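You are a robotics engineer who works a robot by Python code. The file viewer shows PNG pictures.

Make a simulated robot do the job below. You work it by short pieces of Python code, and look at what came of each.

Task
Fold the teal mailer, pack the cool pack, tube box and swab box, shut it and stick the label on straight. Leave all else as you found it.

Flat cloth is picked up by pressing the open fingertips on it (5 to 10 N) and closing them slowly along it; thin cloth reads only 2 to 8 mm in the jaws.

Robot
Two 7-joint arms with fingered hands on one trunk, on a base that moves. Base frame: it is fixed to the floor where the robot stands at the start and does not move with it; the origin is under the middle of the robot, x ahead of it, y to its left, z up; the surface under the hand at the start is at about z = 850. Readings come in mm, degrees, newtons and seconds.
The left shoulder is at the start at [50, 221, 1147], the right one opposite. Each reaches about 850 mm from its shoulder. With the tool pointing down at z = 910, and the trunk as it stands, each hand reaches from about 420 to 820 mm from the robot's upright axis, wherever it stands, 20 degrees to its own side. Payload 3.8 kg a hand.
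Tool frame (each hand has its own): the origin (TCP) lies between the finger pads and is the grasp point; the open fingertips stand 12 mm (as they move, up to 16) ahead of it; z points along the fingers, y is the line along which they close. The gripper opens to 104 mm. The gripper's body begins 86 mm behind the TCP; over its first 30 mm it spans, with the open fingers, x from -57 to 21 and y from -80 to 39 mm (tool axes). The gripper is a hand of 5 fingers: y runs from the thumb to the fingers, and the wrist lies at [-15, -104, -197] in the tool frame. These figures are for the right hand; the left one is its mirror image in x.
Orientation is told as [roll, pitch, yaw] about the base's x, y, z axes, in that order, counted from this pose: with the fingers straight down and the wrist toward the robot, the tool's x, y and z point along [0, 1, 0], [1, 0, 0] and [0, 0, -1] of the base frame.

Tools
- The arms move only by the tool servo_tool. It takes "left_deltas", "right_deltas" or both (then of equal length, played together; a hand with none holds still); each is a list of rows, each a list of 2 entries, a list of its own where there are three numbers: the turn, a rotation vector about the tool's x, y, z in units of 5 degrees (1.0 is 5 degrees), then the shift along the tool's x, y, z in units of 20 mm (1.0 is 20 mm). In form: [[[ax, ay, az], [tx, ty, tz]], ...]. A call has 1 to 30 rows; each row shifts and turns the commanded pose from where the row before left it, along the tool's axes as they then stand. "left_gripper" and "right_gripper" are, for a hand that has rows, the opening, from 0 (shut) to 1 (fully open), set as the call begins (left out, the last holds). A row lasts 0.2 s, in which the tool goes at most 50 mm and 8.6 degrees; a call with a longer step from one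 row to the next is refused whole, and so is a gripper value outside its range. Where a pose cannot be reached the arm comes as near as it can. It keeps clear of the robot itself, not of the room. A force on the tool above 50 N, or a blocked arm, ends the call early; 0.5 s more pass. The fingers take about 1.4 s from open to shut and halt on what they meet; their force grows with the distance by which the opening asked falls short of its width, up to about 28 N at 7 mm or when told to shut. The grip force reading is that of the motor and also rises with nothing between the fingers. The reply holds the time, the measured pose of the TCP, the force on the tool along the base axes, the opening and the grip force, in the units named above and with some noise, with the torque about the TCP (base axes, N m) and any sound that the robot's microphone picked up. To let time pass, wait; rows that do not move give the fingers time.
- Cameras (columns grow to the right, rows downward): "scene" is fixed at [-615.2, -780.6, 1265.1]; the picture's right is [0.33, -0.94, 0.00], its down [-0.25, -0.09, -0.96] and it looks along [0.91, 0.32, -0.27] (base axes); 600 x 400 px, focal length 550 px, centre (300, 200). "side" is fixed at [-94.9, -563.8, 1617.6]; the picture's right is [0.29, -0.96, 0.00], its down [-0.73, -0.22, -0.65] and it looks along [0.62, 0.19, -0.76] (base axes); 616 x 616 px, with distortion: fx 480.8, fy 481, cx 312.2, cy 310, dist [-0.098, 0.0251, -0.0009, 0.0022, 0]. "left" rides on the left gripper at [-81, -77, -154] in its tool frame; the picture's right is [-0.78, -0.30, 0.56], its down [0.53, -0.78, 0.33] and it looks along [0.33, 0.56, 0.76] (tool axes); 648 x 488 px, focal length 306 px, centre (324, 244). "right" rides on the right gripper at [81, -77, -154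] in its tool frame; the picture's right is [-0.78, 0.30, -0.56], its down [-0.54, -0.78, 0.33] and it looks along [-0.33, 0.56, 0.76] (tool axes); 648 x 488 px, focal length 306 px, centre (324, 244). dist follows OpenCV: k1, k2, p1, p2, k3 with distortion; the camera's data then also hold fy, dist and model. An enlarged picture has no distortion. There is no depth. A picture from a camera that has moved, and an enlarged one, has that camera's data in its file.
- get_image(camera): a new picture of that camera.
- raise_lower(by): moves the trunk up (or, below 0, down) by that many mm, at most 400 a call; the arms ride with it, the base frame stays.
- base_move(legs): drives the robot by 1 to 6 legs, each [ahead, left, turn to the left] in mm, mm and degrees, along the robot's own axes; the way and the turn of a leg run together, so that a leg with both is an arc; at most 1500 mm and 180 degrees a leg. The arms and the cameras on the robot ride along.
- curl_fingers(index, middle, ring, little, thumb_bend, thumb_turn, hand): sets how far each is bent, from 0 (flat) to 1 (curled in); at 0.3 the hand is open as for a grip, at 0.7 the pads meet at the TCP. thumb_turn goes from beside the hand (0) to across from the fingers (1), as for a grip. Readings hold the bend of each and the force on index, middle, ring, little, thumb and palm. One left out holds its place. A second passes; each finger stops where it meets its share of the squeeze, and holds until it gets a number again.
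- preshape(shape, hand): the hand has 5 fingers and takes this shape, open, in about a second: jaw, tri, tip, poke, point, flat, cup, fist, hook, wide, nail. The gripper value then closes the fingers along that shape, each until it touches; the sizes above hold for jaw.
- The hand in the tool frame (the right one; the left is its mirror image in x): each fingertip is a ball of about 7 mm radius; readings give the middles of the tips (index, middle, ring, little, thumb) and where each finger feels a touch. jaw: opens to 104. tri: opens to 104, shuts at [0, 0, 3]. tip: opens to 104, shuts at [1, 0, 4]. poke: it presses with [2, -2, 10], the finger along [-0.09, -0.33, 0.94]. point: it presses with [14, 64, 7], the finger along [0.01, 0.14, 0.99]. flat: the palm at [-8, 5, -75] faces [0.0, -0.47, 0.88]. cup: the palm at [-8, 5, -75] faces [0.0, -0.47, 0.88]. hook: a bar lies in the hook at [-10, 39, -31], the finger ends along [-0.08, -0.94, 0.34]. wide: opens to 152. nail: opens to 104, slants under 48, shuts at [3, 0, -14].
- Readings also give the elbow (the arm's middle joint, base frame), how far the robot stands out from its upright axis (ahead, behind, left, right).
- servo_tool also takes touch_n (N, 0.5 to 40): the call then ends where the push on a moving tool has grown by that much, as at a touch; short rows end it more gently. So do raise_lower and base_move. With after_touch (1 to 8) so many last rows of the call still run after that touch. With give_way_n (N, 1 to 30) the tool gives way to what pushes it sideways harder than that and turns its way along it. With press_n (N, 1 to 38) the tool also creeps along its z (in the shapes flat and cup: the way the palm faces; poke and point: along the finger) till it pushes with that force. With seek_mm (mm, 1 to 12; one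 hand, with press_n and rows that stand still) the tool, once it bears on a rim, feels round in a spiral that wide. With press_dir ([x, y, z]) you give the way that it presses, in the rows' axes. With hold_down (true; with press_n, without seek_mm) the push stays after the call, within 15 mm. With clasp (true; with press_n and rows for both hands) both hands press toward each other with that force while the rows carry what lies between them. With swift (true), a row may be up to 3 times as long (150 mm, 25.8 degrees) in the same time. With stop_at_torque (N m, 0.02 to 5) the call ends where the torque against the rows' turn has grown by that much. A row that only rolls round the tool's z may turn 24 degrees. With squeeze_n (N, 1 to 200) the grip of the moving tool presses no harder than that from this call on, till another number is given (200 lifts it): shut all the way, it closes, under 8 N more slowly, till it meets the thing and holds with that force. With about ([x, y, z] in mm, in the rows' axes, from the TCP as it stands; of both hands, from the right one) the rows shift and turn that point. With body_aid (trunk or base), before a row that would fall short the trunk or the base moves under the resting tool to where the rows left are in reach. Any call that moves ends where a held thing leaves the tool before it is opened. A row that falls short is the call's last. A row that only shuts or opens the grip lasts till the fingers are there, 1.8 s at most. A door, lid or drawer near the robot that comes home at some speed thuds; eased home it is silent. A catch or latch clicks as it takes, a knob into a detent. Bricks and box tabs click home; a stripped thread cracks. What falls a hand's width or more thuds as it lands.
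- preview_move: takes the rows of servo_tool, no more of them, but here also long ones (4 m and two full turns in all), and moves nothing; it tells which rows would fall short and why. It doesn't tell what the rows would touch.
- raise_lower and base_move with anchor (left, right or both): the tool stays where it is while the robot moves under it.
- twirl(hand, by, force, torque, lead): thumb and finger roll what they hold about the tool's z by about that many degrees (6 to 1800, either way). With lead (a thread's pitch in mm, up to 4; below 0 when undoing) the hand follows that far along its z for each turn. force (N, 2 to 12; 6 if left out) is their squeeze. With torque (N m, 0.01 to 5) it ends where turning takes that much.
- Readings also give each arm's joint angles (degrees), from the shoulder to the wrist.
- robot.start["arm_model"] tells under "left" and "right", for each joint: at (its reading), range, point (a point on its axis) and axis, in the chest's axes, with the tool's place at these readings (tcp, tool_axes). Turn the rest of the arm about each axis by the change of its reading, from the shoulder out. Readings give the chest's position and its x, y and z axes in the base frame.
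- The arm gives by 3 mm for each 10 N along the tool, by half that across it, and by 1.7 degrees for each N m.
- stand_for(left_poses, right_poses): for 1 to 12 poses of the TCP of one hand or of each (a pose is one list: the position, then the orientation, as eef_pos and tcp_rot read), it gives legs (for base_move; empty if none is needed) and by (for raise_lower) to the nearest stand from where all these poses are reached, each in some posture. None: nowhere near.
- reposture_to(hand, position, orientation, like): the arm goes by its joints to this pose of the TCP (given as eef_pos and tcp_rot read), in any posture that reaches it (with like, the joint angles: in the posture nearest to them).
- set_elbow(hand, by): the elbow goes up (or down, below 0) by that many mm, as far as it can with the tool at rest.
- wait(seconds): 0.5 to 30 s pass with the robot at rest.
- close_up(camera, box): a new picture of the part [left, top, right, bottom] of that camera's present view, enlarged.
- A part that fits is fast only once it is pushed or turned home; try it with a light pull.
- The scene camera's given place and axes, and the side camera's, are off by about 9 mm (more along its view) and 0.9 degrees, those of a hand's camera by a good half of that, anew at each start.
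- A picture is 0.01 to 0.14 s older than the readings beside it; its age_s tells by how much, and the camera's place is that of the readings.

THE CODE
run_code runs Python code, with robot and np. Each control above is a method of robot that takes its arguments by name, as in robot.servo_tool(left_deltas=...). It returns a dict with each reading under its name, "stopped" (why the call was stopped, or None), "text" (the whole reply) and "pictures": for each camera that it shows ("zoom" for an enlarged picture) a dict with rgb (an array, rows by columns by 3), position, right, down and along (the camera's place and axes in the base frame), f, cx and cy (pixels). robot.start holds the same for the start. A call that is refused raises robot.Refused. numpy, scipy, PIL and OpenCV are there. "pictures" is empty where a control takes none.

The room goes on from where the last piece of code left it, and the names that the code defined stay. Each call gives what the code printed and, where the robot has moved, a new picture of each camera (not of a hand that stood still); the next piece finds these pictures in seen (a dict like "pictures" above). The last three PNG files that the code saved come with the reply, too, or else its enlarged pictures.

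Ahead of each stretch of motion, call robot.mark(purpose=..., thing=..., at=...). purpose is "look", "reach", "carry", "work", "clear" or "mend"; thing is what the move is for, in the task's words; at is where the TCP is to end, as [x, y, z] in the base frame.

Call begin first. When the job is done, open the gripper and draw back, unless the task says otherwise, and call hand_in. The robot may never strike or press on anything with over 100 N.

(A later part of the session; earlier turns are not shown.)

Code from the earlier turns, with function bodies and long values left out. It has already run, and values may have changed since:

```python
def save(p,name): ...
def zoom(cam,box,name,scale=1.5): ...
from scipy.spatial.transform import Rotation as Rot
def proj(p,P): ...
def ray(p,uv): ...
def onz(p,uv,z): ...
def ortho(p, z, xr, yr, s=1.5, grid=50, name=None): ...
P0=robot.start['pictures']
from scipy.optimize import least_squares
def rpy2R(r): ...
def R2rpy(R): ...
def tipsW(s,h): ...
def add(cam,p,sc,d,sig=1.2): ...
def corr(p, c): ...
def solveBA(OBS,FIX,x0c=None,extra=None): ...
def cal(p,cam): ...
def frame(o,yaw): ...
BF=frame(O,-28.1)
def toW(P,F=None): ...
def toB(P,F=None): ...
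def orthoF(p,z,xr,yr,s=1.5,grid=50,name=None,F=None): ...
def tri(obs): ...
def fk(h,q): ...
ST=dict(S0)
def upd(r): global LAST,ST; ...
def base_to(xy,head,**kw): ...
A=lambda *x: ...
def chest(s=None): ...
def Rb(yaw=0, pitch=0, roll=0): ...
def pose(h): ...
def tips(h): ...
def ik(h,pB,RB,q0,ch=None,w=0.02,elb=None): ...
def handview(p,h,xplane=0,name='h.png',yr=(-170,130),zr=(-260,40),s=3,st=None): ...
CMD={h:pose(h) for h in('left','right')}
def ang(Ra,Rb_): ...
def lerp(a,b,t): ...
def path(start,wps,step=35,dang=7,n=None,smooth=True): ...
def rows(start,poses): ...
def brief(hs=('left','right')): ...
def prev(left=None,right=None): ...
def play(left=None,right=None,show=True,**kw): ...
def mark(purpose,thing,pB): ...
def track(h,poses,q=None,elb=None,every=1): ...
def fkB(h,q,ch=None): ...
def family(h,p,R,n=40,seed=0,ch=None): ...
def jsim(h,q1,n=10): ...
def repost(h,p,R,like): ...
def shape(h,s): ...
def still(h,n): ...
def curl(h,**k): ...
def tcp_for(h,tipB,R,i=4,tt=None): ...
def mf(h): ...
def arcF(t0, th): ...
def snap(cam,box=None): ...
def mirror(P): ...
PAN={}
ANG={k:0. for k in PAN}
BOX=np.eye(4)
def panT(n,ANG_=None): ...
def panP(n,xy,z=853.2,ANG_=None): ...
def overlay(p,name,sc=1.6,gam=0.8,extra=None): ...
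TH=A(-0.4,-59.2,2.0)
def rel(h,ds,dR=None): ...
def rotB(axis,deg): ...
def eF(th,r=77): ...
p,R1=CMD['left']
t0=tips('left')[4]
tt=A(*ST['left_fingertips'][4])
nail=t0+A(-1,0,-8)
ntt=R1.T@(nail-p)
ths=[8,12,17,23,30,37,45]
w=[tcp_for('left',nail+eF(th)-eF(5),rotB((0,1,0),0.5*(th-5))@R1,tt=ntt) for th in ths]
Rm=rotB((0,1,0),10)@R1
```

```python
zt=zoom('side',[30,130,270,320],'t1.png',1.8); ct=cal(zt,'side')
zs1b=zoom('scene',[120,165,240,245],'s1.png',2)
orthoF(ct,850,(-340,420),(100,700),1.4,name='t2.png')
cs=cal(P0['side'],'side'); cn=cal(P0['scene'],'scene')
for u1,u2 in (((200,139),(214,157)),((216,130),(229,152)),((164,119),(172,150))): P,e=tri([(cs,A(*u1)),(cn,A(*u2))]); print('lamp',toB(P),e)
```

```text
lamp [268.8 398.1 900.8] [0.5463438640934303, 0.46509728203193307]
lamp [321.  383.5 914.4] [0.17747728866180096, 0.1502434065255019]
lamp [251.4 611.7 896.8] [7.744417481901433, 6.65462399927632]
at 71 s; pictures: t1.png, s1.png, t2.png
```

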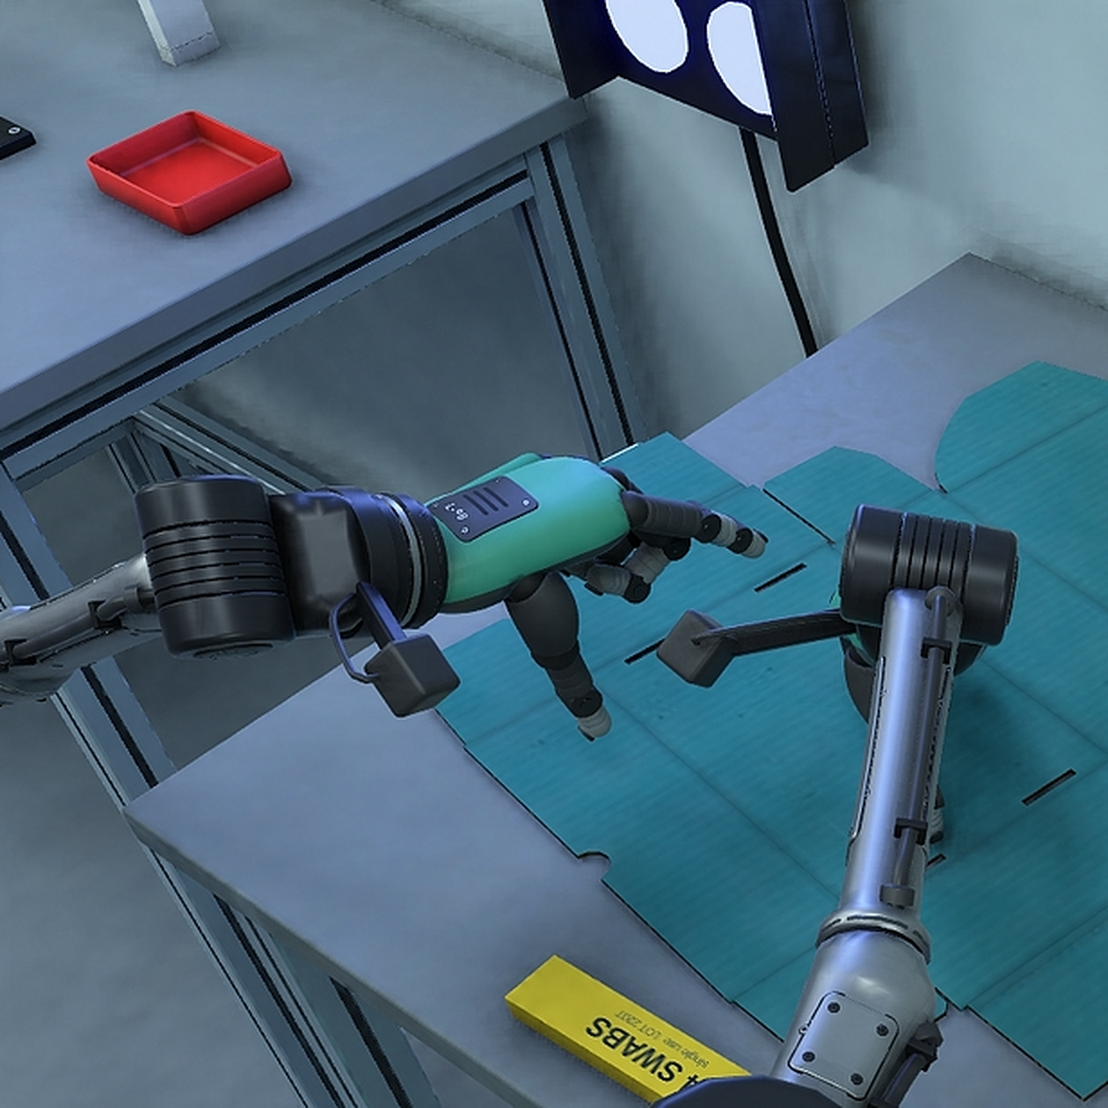

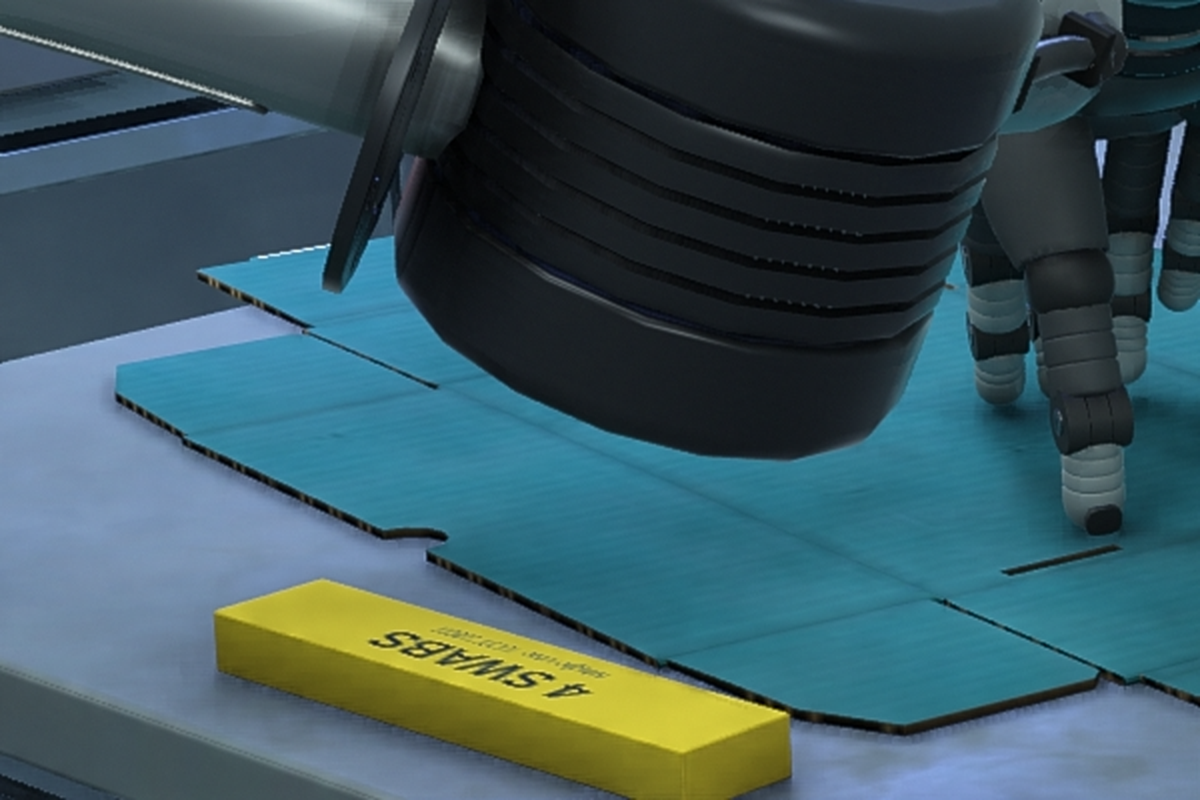

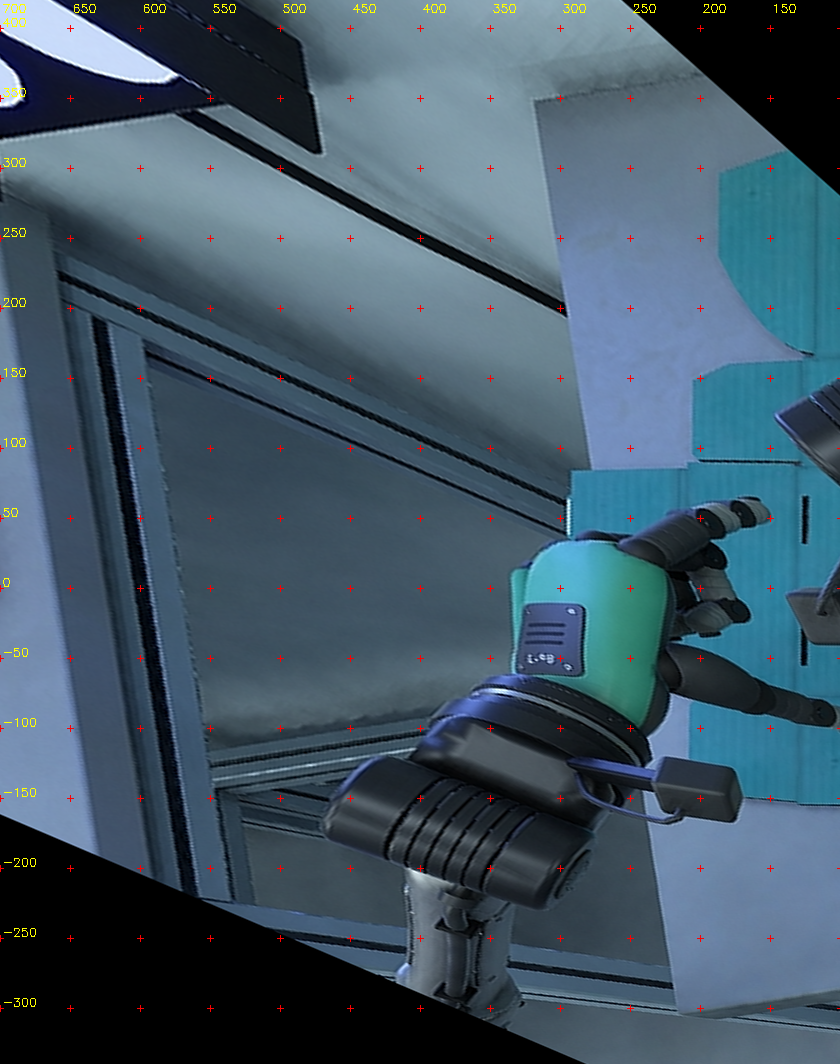

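```python
B0=BF.copy()
def T2(x,y,yaw):
    T=np.eye(4); T[:3,:3]=Rot.from_euler('z',yaw,degrees=True).as_matrix(); T[:2,3]=(x,y); return T
def setBF(F):
    global BF,BOX
    D=np.linalg.inv(F)@BF
    for h in CMD: CMD[h]=(D[:3,:3]@CMD[h][0]+D[:3,3],D[:3,:3]@CMD[h][1])
    BOX=D@BOX; BF=F.copy()
TABW=toW(A([-306,217,850],[349,319,850],[349+1400*0.154,319-1400*0.988,850],[-306+1400*0.154,217-1400*0.988,850]),B0)
# hand model, right-hand tool coordinates
FMCP=A([14,25,-80],[-5,30,-80],[-24,28,-82],[-42,22,-85])
FKEY={'flat':[[(13,59,-53),(12,79,-38),(11,95,-25)],[(-7,66,-53),(-8,88,-37),(-9,105,-24)],[(-28,62,-56),(-31,83,-41),(-34,99,-28)],[(-47,50,-64),(-51,67,-51),(-54,83,-39)]],
      'open':[[(10,44,-41),(8,52,-17),(6,58,3)],[(-8,55,-44),(-10,58,-17),(-11,59,4)],[(-26,53,-47),(-27,57,-20),(-28,60,0)],[(-42,43,-56),(-42,51,-37),(-43,57,-19)]],
      'shut':[[(10,30,-37),(8,15,-16),(6,7,4)],[(-8,32,-36),(-10,16,-15),(-11,7,4)],[(-26,32,-39),(-27,17,-18),(-27,8,0)],[(-42,28,-50),(-42,17,-32),(-42,10,-12)]],
      'curl':[[(10,30,-37),(8,4,-33),(7,-4,-48)],[(-7,33,-36),(-8,4,-33),(-9,-4,-47)],[(-24,30,-39),(-25,3,-37),(-25,-7,-54)],[(-40,24,-50),(-39,2,-46),(-38,-8,-62)]]}
TKEY={'open':[(0,-37,-95),(0,-44,-55),(0,-53,-22),(0,-59,2)],'shut':[(0,-35,-95),(0,-27,-55),(0,-17,-22),(0,-8,3)],'hook':[(0,-37,-95),(0,-47,-55),(0,-52,-19),(0,-29,-14)]}
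def blend(K,k,i=None):
    g=lambda n: np.array(K[n] if i is None else K[n][i],float)
    return g(k) if isinstance(k,str) else g(k[0])*(1-k[2])+g(k[1])*k[2]
def spheres(h,f=('open',)*4,t='open'):
    S=[]
    def cap(n,a,b,ra,rb):
        a=np.array(a,float); b=np.array(b,float); m=max(2,int(np.linalg.norm(b-a)/5)+1)
        for s in np.linspace(0,1,m): S.append((n,a+(b-a)*s,ra+(rb-ra)*s))
    for i,n in enumerate('imrl'):
        J=blend(FKEY,f[i],i); cap(n+'1',FMCP[i],J[0],10,9); cap(n+'2',J[0],J[1],8.5,8); cap(n+'3',J[1],J[2],7.5,7)
    J=blend(TKEY,t); cap('t0',J[0],J[1],17,13); cap('t1',J[1],J[2],11,10); cap('t2',J[2],J[3],9,7.4)
    for i in range(4): cap('palm',FMCP[i],(8-15*i,-50,-122),13,17)
    cap('flange',(-15,-62,-141),(-15,-80,-165),40,40); cap('wrist',(-15,-104,-197),(-15,-104,-197),48,48)
    cap('cam',(81,-77,-154),(81,-77,-154),24,24); cap('cam',(20,-75,-155),(70,-80,-160),10,10)
    P=np.array([s[1] for s in S]); 
    if h=='left': P[:,0]*=-1
    return np.array([s[0] for s in S]),P,np.array([s[2] for s in S])
def polyd(P2,poly):
    poly=np.array(poly,float); a=poly; b=np.roll(poly,-1,0); ab=b-a
    t=np.clip(np.einsum('nkj,kj->nk',P2[:,None]-a,ab)/(ab**2).sum(1),0,1); d=np.linalg.norm(P2[:,None]-(a+t[...,None]*ab),axis=2).min(1)
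    y=P2[:,1][:,None]; x=P2[:,0][:,None]
    with np.errstate(all='ignore'): ins=(((a[:,1]>y)!=(b[:,1]>y))&(x<a[:,0]+(y-a[:,1])*ab[:,0]/ab[:,1])).sum(1)%2==1
    return np.where(ins,0,d)
OBST={'disp':(toW(A([113,-312,0],[146,-425,0],[42,-454,0],[9,-341,0]),B0),850,927),
      'swab':(toW(A([-235,-53,0],[-204,-47,0],[-174,-204,0],[-205,-211,0]),B0),850,866),
      'lamp':(toW(A([262,398,0],[321,380,0],[300,620,0],[235,620,0]),B0),890,1500),
      'card':(toW(A([227,-245,0],[440,-225,0],[480,-660,0],[263,-672,0]),B0),850,1120),
      'table':(TABW,760,850)}
def clear(h,pz,sph,ANG_=None,lim=8,other=None):
    N,P,r=sph; W=pz[0]+P@pz[1].T; out=[]
    for n in PAN:
        T=panT(n,ANG_); L=(W-T[:3,3])@T[:3,:3]; d=np.hypot(polyd(L[:,:2],PAN[n][3]),np.maximum(abs(L[:,2]-851.7)-1.5,0))-r
        for part in dict.fromkeys(N[d<lim]):
            k=np.where(N==part)[0]; k=k[d[k].argmin()]; out.append(f"{part}~{n}{'+' if L[k,2]>851.7 else '-'}:{d[k]:.0f}")
    for n,(poly,z0,z1) in OBST.items():
        d=np.hypot(polyd(W[:,:2],toB(poly)[:,:2]),np.maximum(np.maximum(z0-W[:,2],W[:,2]-z1),0))-r
        if d.min()<lim+5: out.append(f"{N[d.argmin()]}~{n}:{d.min():.0f}")
    if other:
        (N2,P2,r2),pz2=other; W2=pz2[0]+P2@pz2[1].T; d=np.linalg.norm(W[:,None]-W2,axis=2)-r[:,None]-r2; i,j=np.unravel_index(d.argmin(),d.shape)
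        if d.min()<25: out.append(f"{N[i]}~other {N2[j]}:{d.min():.0f}")
    return ' '.join(out)
def sim(h,poses,sph,angs=None,q=None,other=None,lim=8,elb=None,every=1):
    q=np.array(ST[h+'_joint angles']) if q is None else q
    for i,pz in enumerate(poses):
        q,e,pts=ik(h,pz[0],pz[1],q,elb=elb); a=dict(ANG); a.update(angs[i] if angs else {})
        if i%every==0 or i==len(poses)-1: print(i,np.round(pz[0]),'q',np.round(q).astype(int),'e%.0f'%e,'el',np.round(pts[3]).astype(int),clear(h,pz,sph,a,lim,other))
    return q
B1=B0@T2(-58,156,8.85)
setBF(B1); BOX=np.eye(4); print(toB(TABW)[:2],toB(OBST['swab'][0]))
hold=(A(-16,-15,863.5),Rb(95,0)); sR=spheres('right')
sim('right',[hold],sR,[{'F':118}])
def onpanel(n,xy,off,a):
    aa=dict(ANG); aa.update(a); return panP(n,xy,851.7-off,aa)[0]
sL=spheres('left',('open','curl','curl','curl'))
ths=[0,10,25,45,65,90,115]; Rl=Rb(-30,55)
w=[]
for th in ths:
    off=np.interp(th,[0,45,90],[24,12,8.5]); rho=np.interp(th,[0,45,90],[66,62,62])
    w.append(tcp_for('left',onpanel('F',(-82-rho,114),off,{'F':th}),Rl,tt=TH))
qF=sim('left',w,sL,[{'F':t} for t in ths],other=(sR,hold),elb=1000)
setBF(B0); BOX=np.eye(4)
```

```text
[[-235.7   98.4  850. ]
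 [ 427.2   98.4  850. ]] [[-207.  -179.3    0. ]
 [-175.5 -178.1    0. ]
 [-170.  -337.9    0. ]
 [-201.7 -340.     0. ]]
0 [-16. -15. 864.] q [ 76   1 -70  60  90 -71 -54] e0 el [-242 -331 1047] i3~base+:0 m3~base+:-1 r3~base+:3 t2~base+:1 i1~F+:4 m3~table:2
0 [-120.   98.  877.] q [  97  103 -147  134 -100  -47  151] e0 el [-454  417 1123] t1~F-:-5 t2~F-:-4 t1~eFL-:-4 t2~eFL-:-3 t2~table:8
1 [-122.   98.  892.] q [ 100  109 -147  137 -102  -41  152] e0 el [-482  415 1120] t1~F-:-4 t2~F-:-3 t1~eFL-:-2 t2~eFL-:-1 t2~table:8
2 [-119.   98.  913.] q [ 105  117 -147  140 -106  -32  155] e0 el [-519  407 1107] t1~F-:-1 t2~F-:-1 t1~eFL-:0 t2~eFL-:0
3 [-106.   98.  937.] q [ 114  125 -147  142 -109  -21  158] e0 el [-546  394 1082] t1~F-:1 t2~F-:-1 t1~eFL-:2 t2~eFL-:1
4 [-89.  98. 953.] q [ 120  126 -147  142 -104  -15  156] e1 el [-543  390 1065] t1~F-:6 t2~F-:1 t1~eFL-:7 t2~eFL-:4
5 [-62.  98. 963.] q [ 125  121 -147  139  -91  -14  147] e0 el [-515  398 1063] t2~F-:-1 t2~eFL-:4
6 [-35.  98. 961.] q [ 126  112 -147  135  -84  -19  146] e0 el [-474  410 1082] t2~F-:-1 t2~eFL-:4
at 71 s; pictures: none, as the robot has not moved
```

```python
def conv(pz,Ff,Ft=None):
    D=np.linalg.inv(BF if Ft is None else Ft)@Ff; return (D[:3,:3]@np.array(pz[0],float)+D[:3,3],D[:3,:3]@pz[1])
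print(CMD['left'][0],pose('left')[0],CMD['right'][0],pose('right')[0])
CMD['left']=pose('left')
for yaw,pit in((-45,45),(-55,50)):
    Rl=Rb(yaw,pit)
    pre=conv(tcp_for('left',(-200,135,880),Rl,tt=TH),B1)
    pl=path(CMD['left'],[((-110,140,960),Rb(-18,33)),pre],step=35)
    w=[conv(tcp_for('left',P,Rl,tt=TH),B1) for P in((-185,125,835),(-150,110,830),(-145,110,870),(-110,110,912),(-60,110,912))]
    print(prev(left=pl+w).split('\n')[0])
    sim('left',pl+w,sL,every=2,lim=-100)
```

```text
[-66.4  29.7 935.6] [-66.4  29.7 935.6] [  0.7 -54.6 863.3] [  1.2 -51.9 863.2]
left hand would fall short: row 4, 5, 6, 7, 8, 9, 10, 11, 12, 13 (row 4: joint 4 at its end (1 is at the shoulder); short by 26.0 mm and 4.0 degrees; another posture of the arm reaches the last pose; with body_aid the robot looks for a place from which the rows are in reach)
0 [-78.  59. 942.] q [ 32  34 -44 134  -6 -81  52] e0 el [-394  354  924] 
2 [-101.  117.  955.] q [ 20  57 -30 144   7 -60  54] e0 el [-457  447  984] 
4 [-141.  162.  951.] q [-26  69  13 144  17 -25  50] e20 el [-550  486 1050] 
6 [-192.  199.  937.] q [-40  34  29 144  89 -28 -43] e17 el [-675  388  973] 
8 [-243.  235.  923.] q [-48  18  39 143 113 -44 -73] e0 el [-731  319  976] 
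10 [-190.  218.  873.] q [-36  24  25 133 105 -38 -73] e0 el [-682  339  940] 
12 [-151.  224.  955.] q [-30  37  30 137  97 -34 -48] e0 el [-634  400  954] 
13 [-101.  232.  955.] q [-18  44  22 128  96 -33 -44] e0 el [-583  421  953] 
left hand would fall short: row 4, 5, 6, 7, 8, 9, 10, 11 (row 4: joint 4 at its end (1 is at the shoulder); short by 28.0 mm and 5.0 degrees; another posture of the arm reaches the last pose; with body_aid the robot looks for a place from which the rows are in reach)
0 [-78.  59. 942.] q [ 32  34 -44 135  -5 -81  52] e0 el [-395  355  924] 
2 [-102.  119.  955.] q [ 20  57 -29 144   8 -60  54] e0 el [-458  449  986] 
4 [-144.  162.  952.] q [ 19  99 -39 144 -33 -25 116] e16 el [-501  502 1178] 
6 [-197.  197.  939.] q [ 20 115 -58 144 -94 -38 168] e4 el [-523  486 1249] 
8 [-251.  233.  927.] q [ -25  137  -43  136 -103  -83  172] e0 el [-391  425 1302] 
10 [-198.  216.  877.] q [-38 127 -24 126 -99 -72 172] e0 el [-381  451 1243] 
12 [-158.  222.  959.] q [-20 135 -30 134 -90 -70 172] e23 el [-404  427 1308] 
13 [-109.  229.  959.] q [-16 123 -22 129 -90 -55 172] e31 el [-432  462 1271]
at 75 s; pictures: scene, side
```

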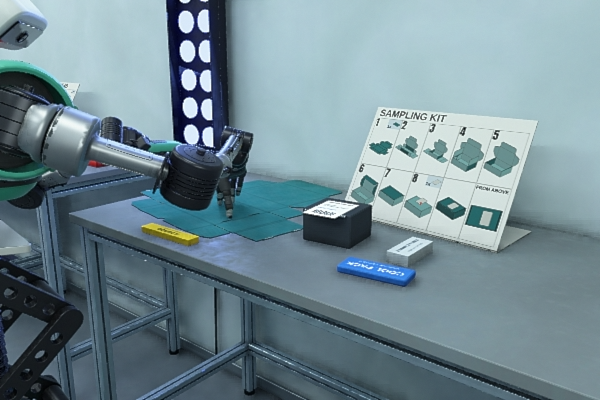

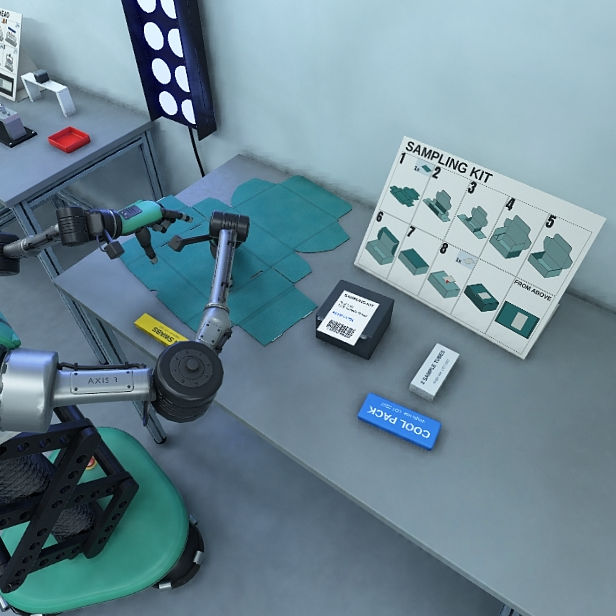

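```python
WR={'left':A(15,-104,-197),'right':A(-15,-104,-197)}
def pathP(start,wps,pt,step=35,dang=7,n=None):
    # interpolate a point fixed in the tool (pt) rather than the TCP
    f=lambda z:(np.array(z[0],float)+z[1]@pt,z[1]); g=lambda z:(z[0]-z[1]@pt,z[1])
    return [g(z) for z in path(f(start),[f(z) for z in wps],step,dang,n)]
def atwrist(h,w,R): return (np.array(w,float)-R@WR[h],R)
Rl=Rb(-45,80)
hov=conv(tcp_for('left',(-185,135,895),Rl,tt=TH),B1)
pl=pathP(CMD['left'],[atwrist('left',(-250,260,1020),Rb(-25,50)),hov],WR['left'],step=32,dang=6)
wF=[]
ths=[0,10,25,45,65,90,115]
for th in ths:
    off=np.interp(th,[0,25,45],[14,10,8.9]); 
    wF.append(tcp_for('left',onpanel('F',(-143,113),off,{'F':th}),Rl,tt=TH))
w=[conv(z,B1) for z in [tcp_for('left',(-180,135,836),Rl,tt=TH)]+wF]
print(prev(left=pl+w).split('\n')[0])
q=sim('left',pl,sL,every=2,other=(sR,pose('right')))
setBF(B1); BOX=np.eye(4)
qF=sim('left',wF,sL,[{'F':t} for t in ths],other=(sR,hold),q=q)
setBF(B0); BOX=np.eye(4)
```

```text
every row is in reach
0 [-61.  48. 940.] q [ 34  31 -46 130  -9 -80  53] e0 el [-385  340  921] 
2 [-54.  83. 950.] q [ 28  44 -39 134  -5 -62  55] e0 el [-421  399  945] 
4 [-53. 119. 961.] q [ 19  57 -30 135  -5 -41  61] e0 el [-460  447  984] 
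6 [-60. 155. 973.] q [  1  63 -12 133 -11 -20  68] e0 el [-506  469 1008] 
8 [-103.  177.  968.] q [-23  50   8 136 -18  -2  64] e0 el [-589  438  975] 
10 [-150.  201.  964.] q [-36  37  18 135 -18  18  60] e0 el [-657  393  963] 
12 [-201.  227.  959.] q [-43  27  24 132 -16  39  56] e0 el [-701  355  967] 
14 [-255.  256.  954.] q [-48  21  29 126 -11  58  54] e0 el [-727  330  977] 
0 [-137.  107.  896.] q [-35  22  18 114 -16  58  50] e0 el [-588  269  933] t1~F-:-4 t2~F-:-4 t1~eFL-:-7 t2~eFL-:-6 t2~table:7
1 [-138.  107.  909.] q [-36  23  19 116 -15  57  51] e0 el [-592  271  937] t1~F-:-3 t2~F-:-3 t1~eFL-:-5 t2~eFL-:-4 t2~table:7
2 [-135.  107.  927.] q [-37  23  21 119 -15  54  53] e0 el [-593  275  941] t1~F-:-1 t2~F-:-2 t1~eFL-:-2 t2~eFL-:-2
3 [-125.  107.  947.] q [-37  25  22 122 -14  51  55] e0 el [-588  282  942] t1~F-:3 t2~F-:-0 t1~eFL-:2 t2~eFL-:1
4 [-110.  107.  962.] q [-34  27  22 122 -14  48  56] e0 el [-575  289  939] t2~F-:-0 t1~eFL-:7 t2~eFL-:4
5 [-85. 107. 971.] q [-29  29  21 120 -13  45  58] e0 el [-551  296  933] t2~F-:-0 t2~eFL-:5
6 [-58. 107. 969.] q [-24  32  18 116 -13  44  58] e0 el [-525  300  924] t2~F-:-0 t2~eFL-:5
at 77 s; pictures: scene, side
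```

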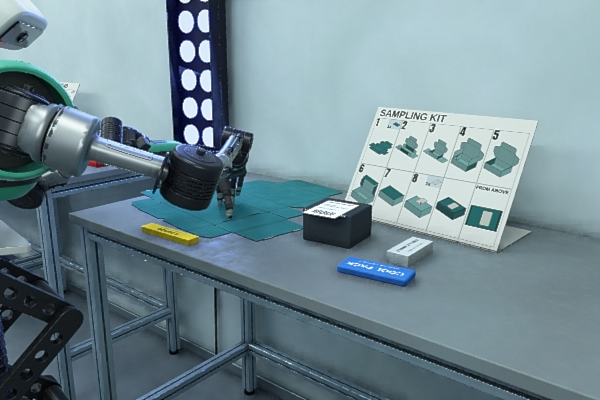

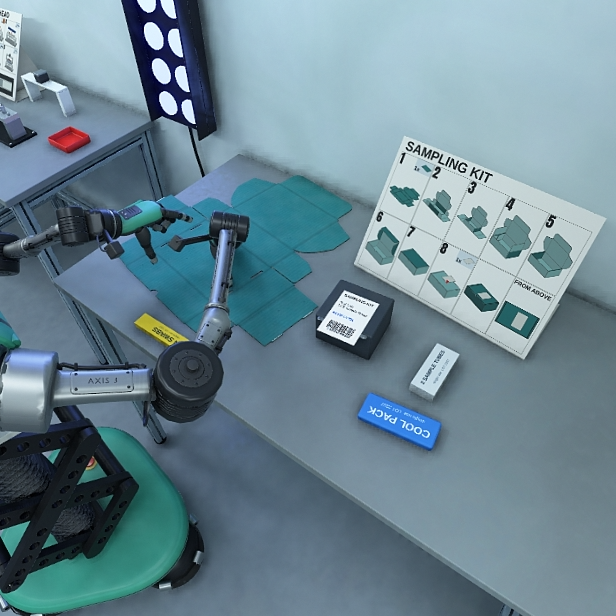

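```python
B1=B0@T2(-58,162,8.85)
Rl=Rb(-33,84)
hov=conv(tcp_for('left',(-190,135,895),Rl,tt=TH),B1)
pl=pathP(CMD['left'],[atwrist('left',(-250,260,1020),Rb(-22,50)),hov],WR['left'],step=32,dang=6)
# the right arm's aim lies about 4.5 mm under its measured place
CMD['right']=(pose('right')[0]-A(0,0,4.5),Rb(65))
pr=path(CMD['right'],[((1,-52,875),Rb(66,1)),((-16,-15,876),Rb(94.5,2.3)),((-16,-15,871),Rb(94.5,2.3))],step=7,dang=4,n=len(pl))
mark('reach','teal mailer front wall',hov[0])
print(prev(pl,pr).split('\n')[0])
play(pl,pr)
print(tips('right'))
```

```text
every row is in reach
left p [-260.9  265.5  955.3] ypr [-26.5  83.6   2.3] err [1.6 0.6 1.2] 0.5 F [ 0.5 -0.3 -0.4] w 91.5 ff [0.0, 0.0, 0.0, 0.1, 0.1, 0.0]
   q [-50.3, 11.6, 26.3, 129.0, -8.8, 56.5, 43.6] elbow [-746.3  285.2  976.1]
right p [-16.3 -16.3 865. ] ypr [94.4  2.3 -0.1] err [-0.3 -1.3 -6. ] 0.1 F [-0.1 -0.6  0.5] w 100.6 ff [0.0, 0.1, 0.0, 0.0, 0.0, 0.0]
   q [73.5, 22.2, -64.6, 69.0, 95.7, -72.6, -57.8] elbow [-258.9 -319.6 1041. ]
  > left joints allow a turn about the tool's z of: [120.0, -50.0]
  > right joints allow a turn about the tool's z of: [210.0, -40.0]
[[-26.8  41.6 864.4]
 [ -9.7  44.7 863.1]
 [  6.9  44.5 867.7]
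 [ 21.6  43.4 887.2]
 [-11.8 -75.5 860.4]]
at 81 s; pictures: scene, right, left, side
```

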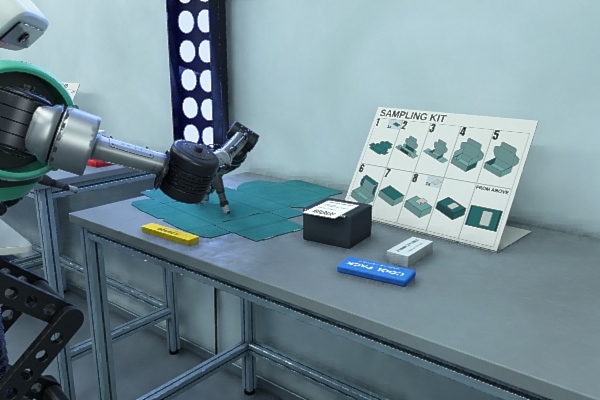

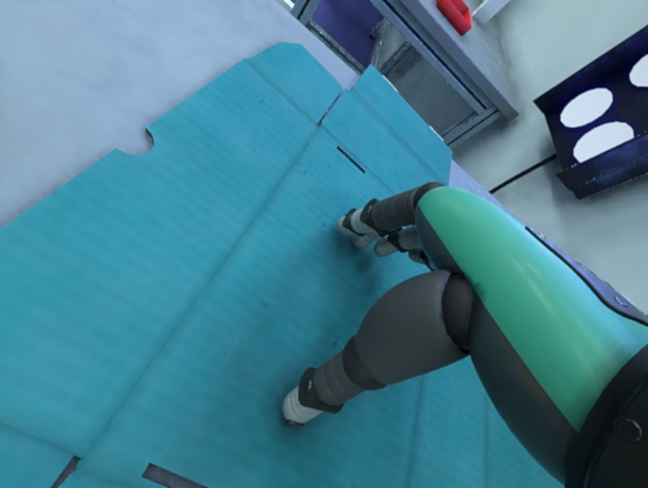

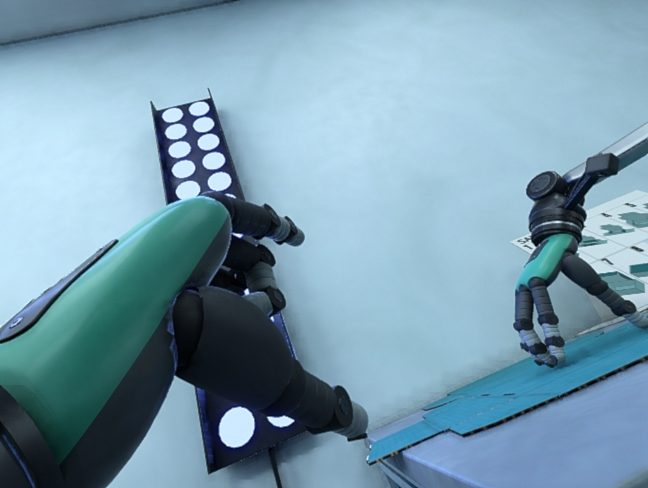

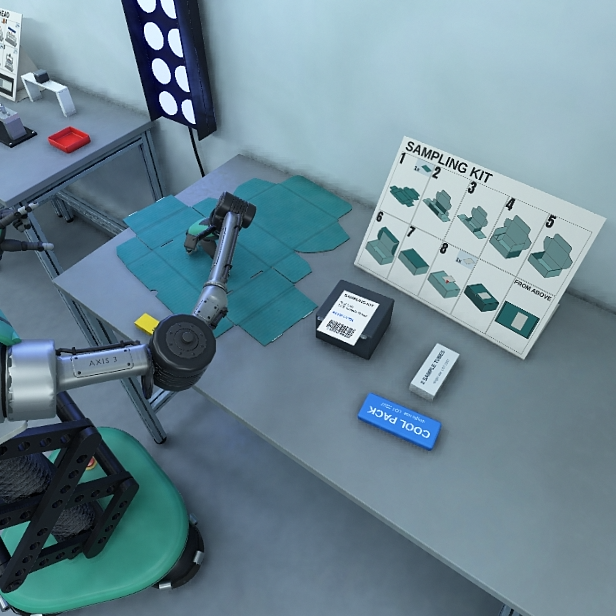

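```python
CMD['left']=pose('left'); CMD['right']=pose('right')
sw=toB(OBST['swab'][0])[:,:2]; wall=lambda P: 349+(319-P[:,1])*0.156-P[:,0]
for t in np.linspace(0,1,6):
    BOX=T2(-58*t,162*t,-0.5+9.35*t)
    E=np.vstack([panP(n,PAN[n][3]) for n in('F','eFR','oR','iR')])
    d=min(polyd(sw,panP(n,PAN[n][3])[:,:2]).min() for n in('F','eFR','oR','iR'))
    print(t,round(min(d,polyd(E[:,:2],sw).min())),round(wall(panP('tuck',PAN['tuck'][3])).min()))
BOX=np.eye(4)
h0=(A(-16.3,-16.3,864),Rb(94.5,0.9)); T0=T2(0,0,-0.5)
ss=[0,0,0,0,0.02,0.07,0.15,0.25,0.37,0.5,0.63,0.75,0.85,0.93,0.98,1,1]
w=[]
for t in ss:
    D=T2(-58*t,162*t,-0.5+9.35*t)@np.linalg.inv(T0); w.append((D[:3,:3]@h0[0]+D[:3,3],D[:3,:3]@h0[1]))
print(prev(right=w).split('\n')[0])
mark('carry','teal mailer',w[-1][0])
play(right=w,press_n=12)
print(tips('right'),mf('right'))
setBF(B1); BOX=np.eye(4)
overlay(snap('side',[70,140,350,350]),'v1.png',1.8)
overlay(snap('right'),'v3.png',1.8)
```

```text
0.0 24 -6
0.2 24 2
0.4 24 10
0.6000000000000001 23 18
0.8 23 27
1.0 24 37
every row is in reach
right p [-72.3 142.4 862.9] ypr [103.5   1.8  -0.5] err [0. 0. 0.] 0.0 F [ 2.1 -4.9 12.2] w 102.0 ff [0.0, 10.4, 0.0, 0.0, 2.8, 0.0]
   q [74.7, 0.5, -68.2, 60.1, 89.4, -70.8, -54.4] elbow [-249.  -205.  1040.9]
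  > right_touch: [-, [-8.2, 58.6, 11.6], -, -, [-1.0, -60.5, 8.6]]
  > right joints allow a turn about the tool's z of: [150.0, -20.0]
[[-91.7 197.8 861.8]
 [-74.2 200.4 860.8]
 [-59.  206.1 865.3]
 [-44.5 207.4 884.9]
 [-58.7  84.3 859.1]] [-0.2 -1.8 15. ]
at 88 s; pictures: scene, right, side, v1.png, v3.png
```

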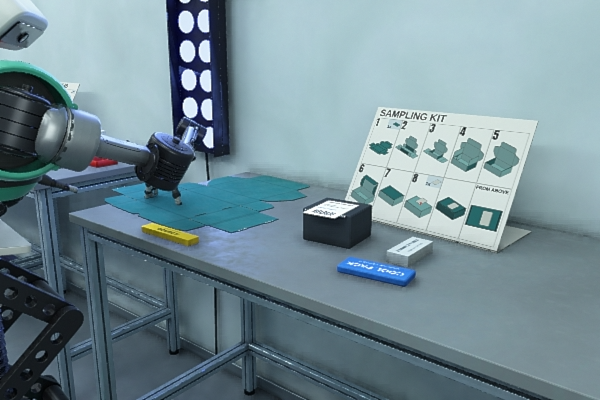

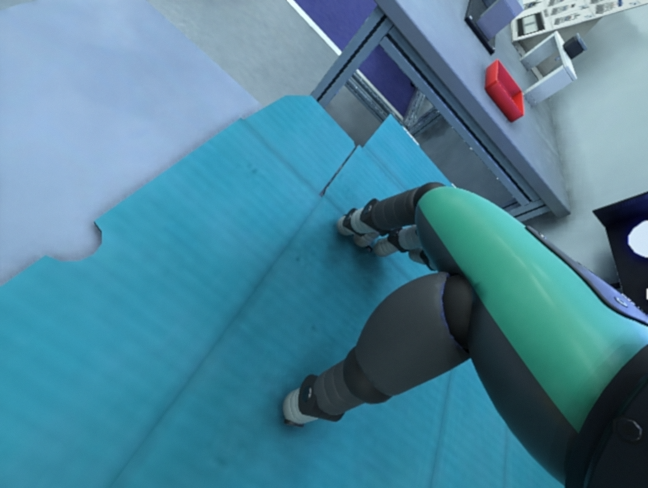

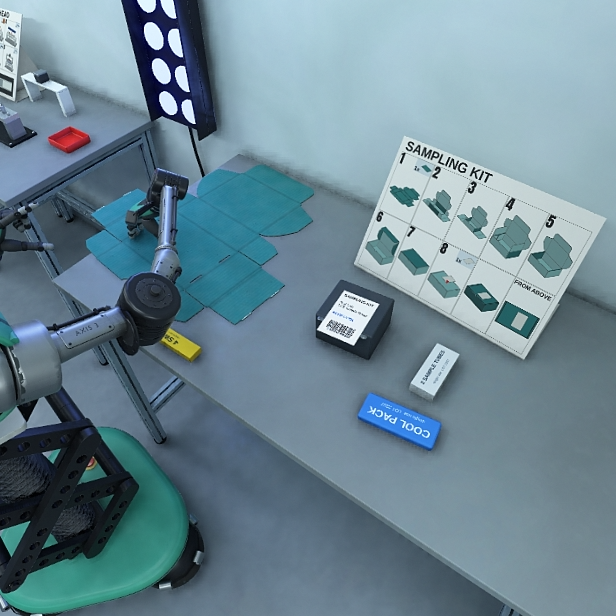

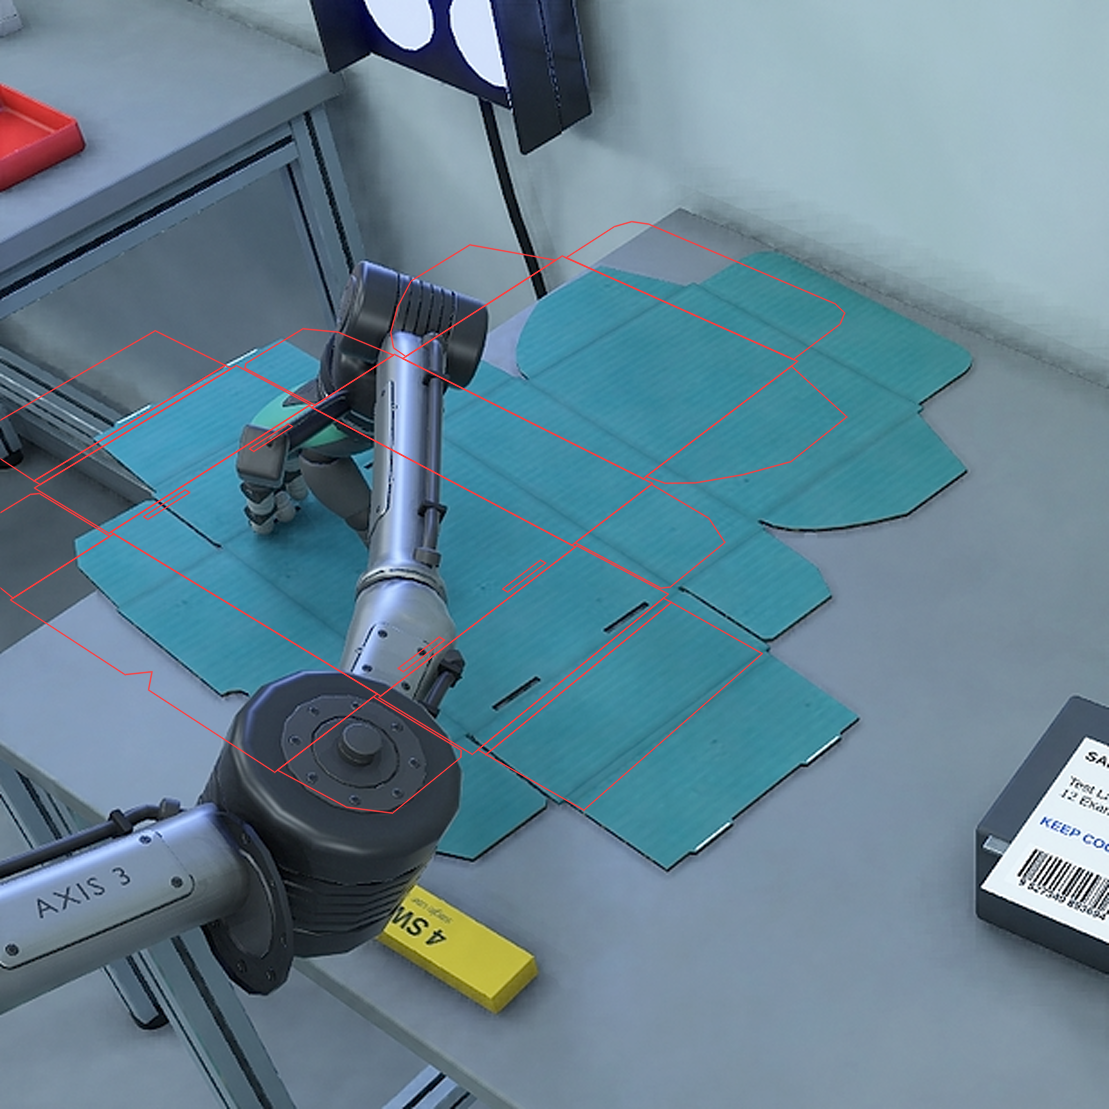

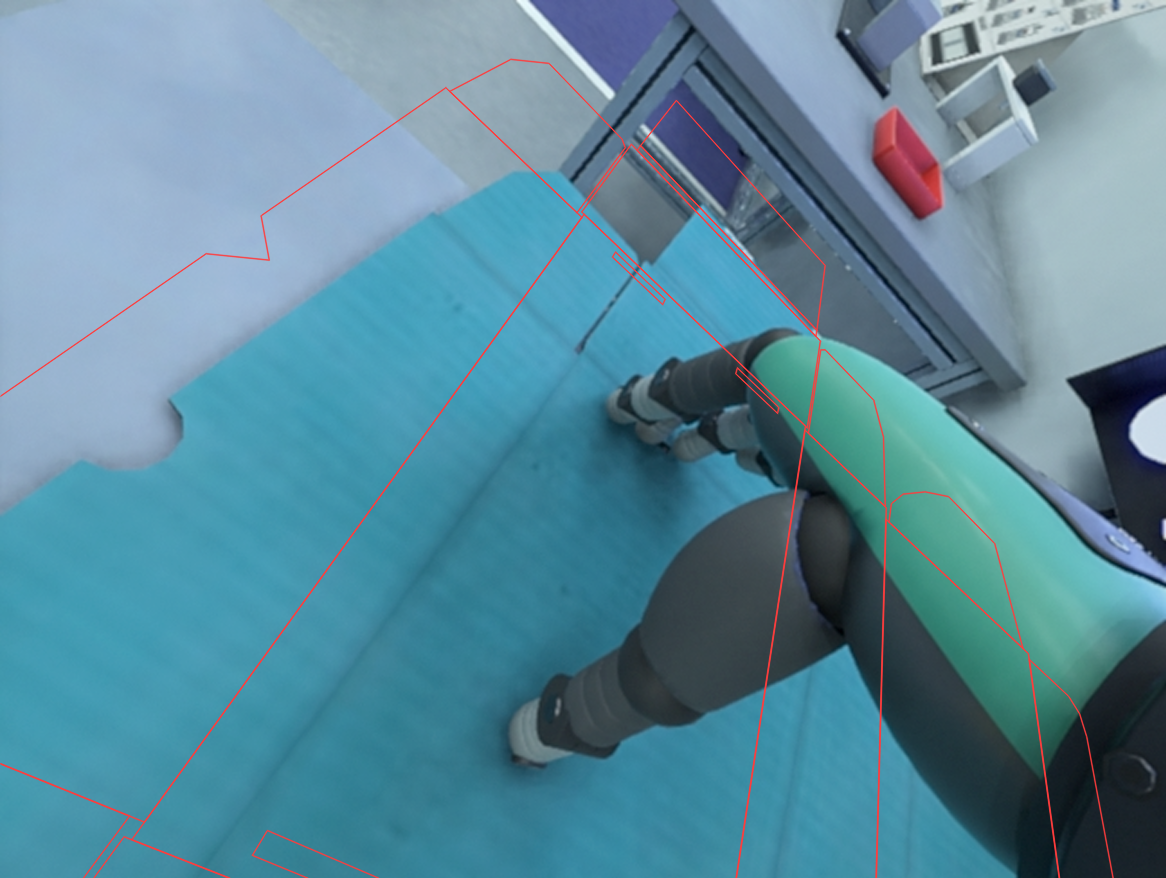

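```python
def upd(r):
    global ST,LAST
    LAST=r
    for k in [k for k in ST if 'mean force' in k or k.endswith('_touch')]: ST.pop(k)
    for k,v in r.items():
        if k not in('pictures','text'): ST[k]=v
    if r.get('stopped'): print('STOPPED:',r['stopped'])
    return r
def boxpose(): return np.r_[BOX[:2,3],np.degrees(np.arctan2(BOX[1,0],BOX[0,0]))]
def fit(obs,free=(),pose_=True,z=853.2):
    # obs: (picture, scale, {(panel,x,y[,z]): (u,v)})
    global BOX
    b0=boxpose(); a0=[ANG[k] for k in free]
    def f(x):
        global BOX
        if pose_: BOX=T2(*x[:3])
        a=dict(ANG); a.update(zip(free,x[3:])); out=[]
        for p,sc,d in obs:
            for k,uv in d.items():
                out+=list(proj(p,toW(panP(k[0],k[1:3],k[3] if len(k)>3 else z,a)))[0]*sc-np.array(uv))
        return np.r_[out,0.01*(x-np.r_[b0,a0])]
    s=least_squares(f,np.r_[b0,a0]); f(s.x); ANG.update(zip(free,s.x[3:]))
    print('box',boxpose(),{k:round(ANG[k],1) for k in free},'res px',np.round(s.fun[:-len(s.x)]))
v1=snap('side',[70,140,350,350])
fit([(v1,1.8,{('iR',-77,-286):(668,868),('iR',77,-286):(858,718),('dR',289,-183):(967,471),('F',-159,11):(222,691),('lid',319,115):(697,283),('base',-60,-119.7):(495,709),('base',60,-119.7):(647,604)})])
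print(toB(toW(tips('right')),BF@BOX))
overlay(v1,'v1.png',1.8)
```

```text
box [ 21.8 -74.9  -5.6] {} res px [-3.  2.  3. -2.  3. -1. -1.  2. -1. -0. -1. -1.  0. -1.]
[[-60.6 110.1 861.8]
 [-43.  111.7 860.8]
 [-27.5 116.5 865.3]
 [-12.9 117.  884.9]
 [-34.1  -5.1 859.1]]
at 90 s; pictures: v1.png
```

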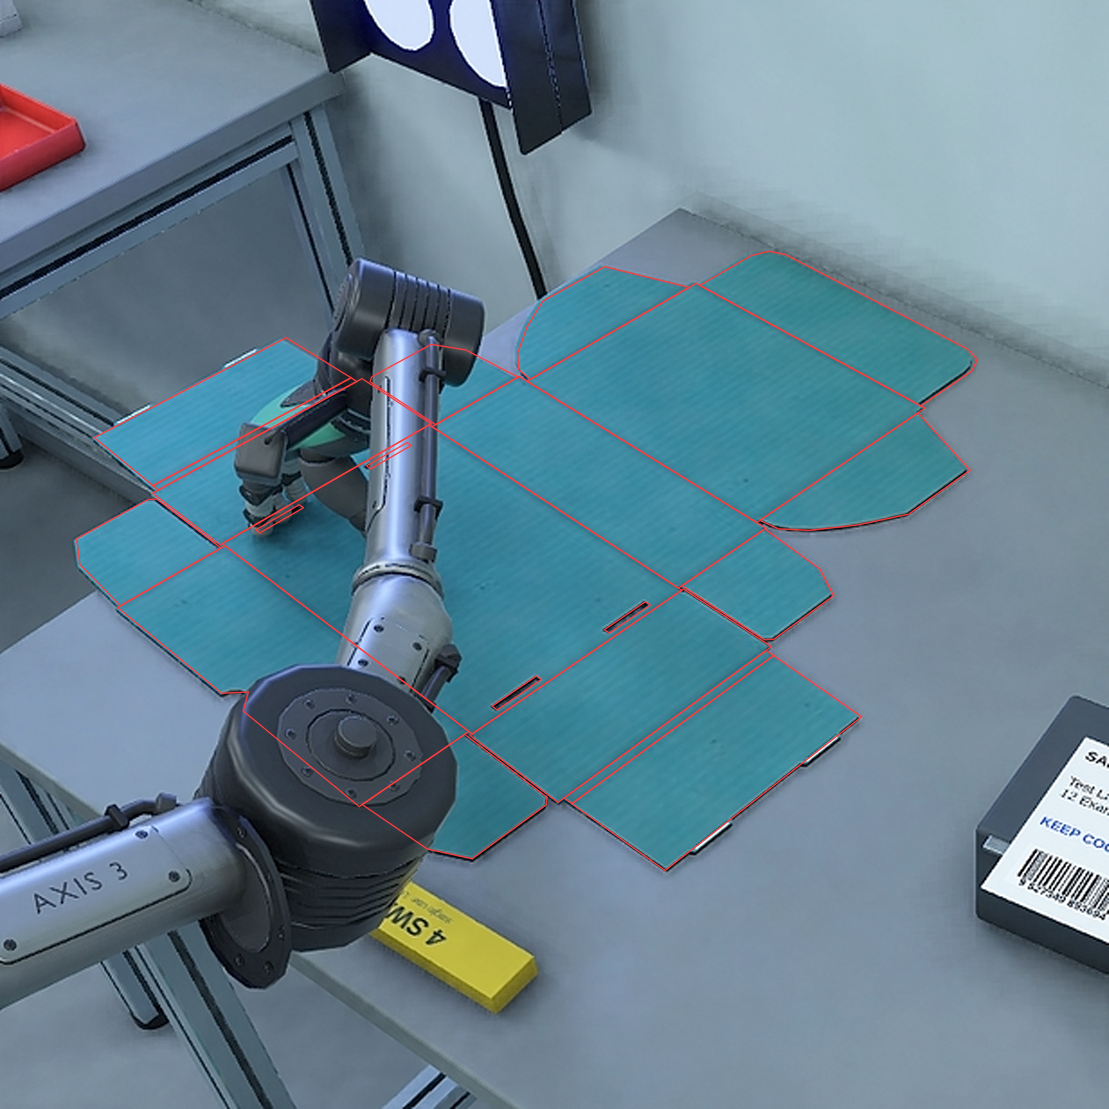

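```python
def inbox(p,R,T=None):
    T=BOX if T is None else T; return (T[:3,:3]@np.array(p,float)+T[:3,3],T[:3,:3]@R)
mark('mend','teal mailer',(-16,-15,864))
play(right=rel('right',[(0,0,8),(0,0,15)]),show=False); CMD['right']=pose('right'); print(CMD['right'][0],ST['right_ft_force'])
h0=inbox((-16,-15,864.5),Rb(94.5,3.0))
play(right=path(CMD['right'],[(h0[0]+[0,0,6],h0[1]),h0],step=22),show=False); print(toB(toW(tips('right')),BF@BOX))
b=boxpose(); T0=BOX.copy()
ss=[0,0,0,0,0,0.03,0.1,0.2,0.35,0.5,0.65,0.8,0.92,0.99,1.03,1.03]
w=[]
for t in ss:
    D=T2(*(b*(1-t)))@np.linalg.inv(T0); w.append((D[:3,:3]@h0[0]+D[:3,3],D[:3,:3]@h0[1]))
mark('carry','teal mailer',w[-1][0])
play(right=w,press_n=8)
BOX=np.eye(4); print(tips('right'))
v1=snap('side',[70,140,350,350]); overlay(v1,'v1.png',1.8)
overlay(snap('right'),'v3.png',1.8)
```

```text
[-16.7 -16.8 872.3] [-0.1, -0.7, 0.5]
[[-24.9  43.4 864.5]
 [ -8.3  44.9 863.8]
 [  8.6  45.7 868. ]
 [ 23.5  44.3 887.4]
 [-10.8 -73.8 859.6]]
right p [-15.2 -15.7 862.7] ypr [94.6  2.3 -0. ] err [0. 0. 0.] 0.0 F [ 0.7 -3.5  8.1] w 102.0 ff [0.0, 0.0, 0.1, 0.1, 7.5, 0.0]
   q [73.6, -0.4, -65.9, 59.1, 87.8, -72.1, -54.7] elbow [-246.7 -332.4 1036.9]
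  > right_touch: [-, -, -, -, [1.6, -59.2, 7.0]]
  > right joints allow a turn about the tool's z of: [150.0, -30.0]
[[-25.8  42.6 861.7]
 [ -9.1  44.2 861.1]
 [  7.7  45.2 865.4]
 [ 22.5  44.1 884.8]
 [-11.6 -74.6 858.8]]
at 97 s; pictures: scene, side, v1.png, v3.png
```

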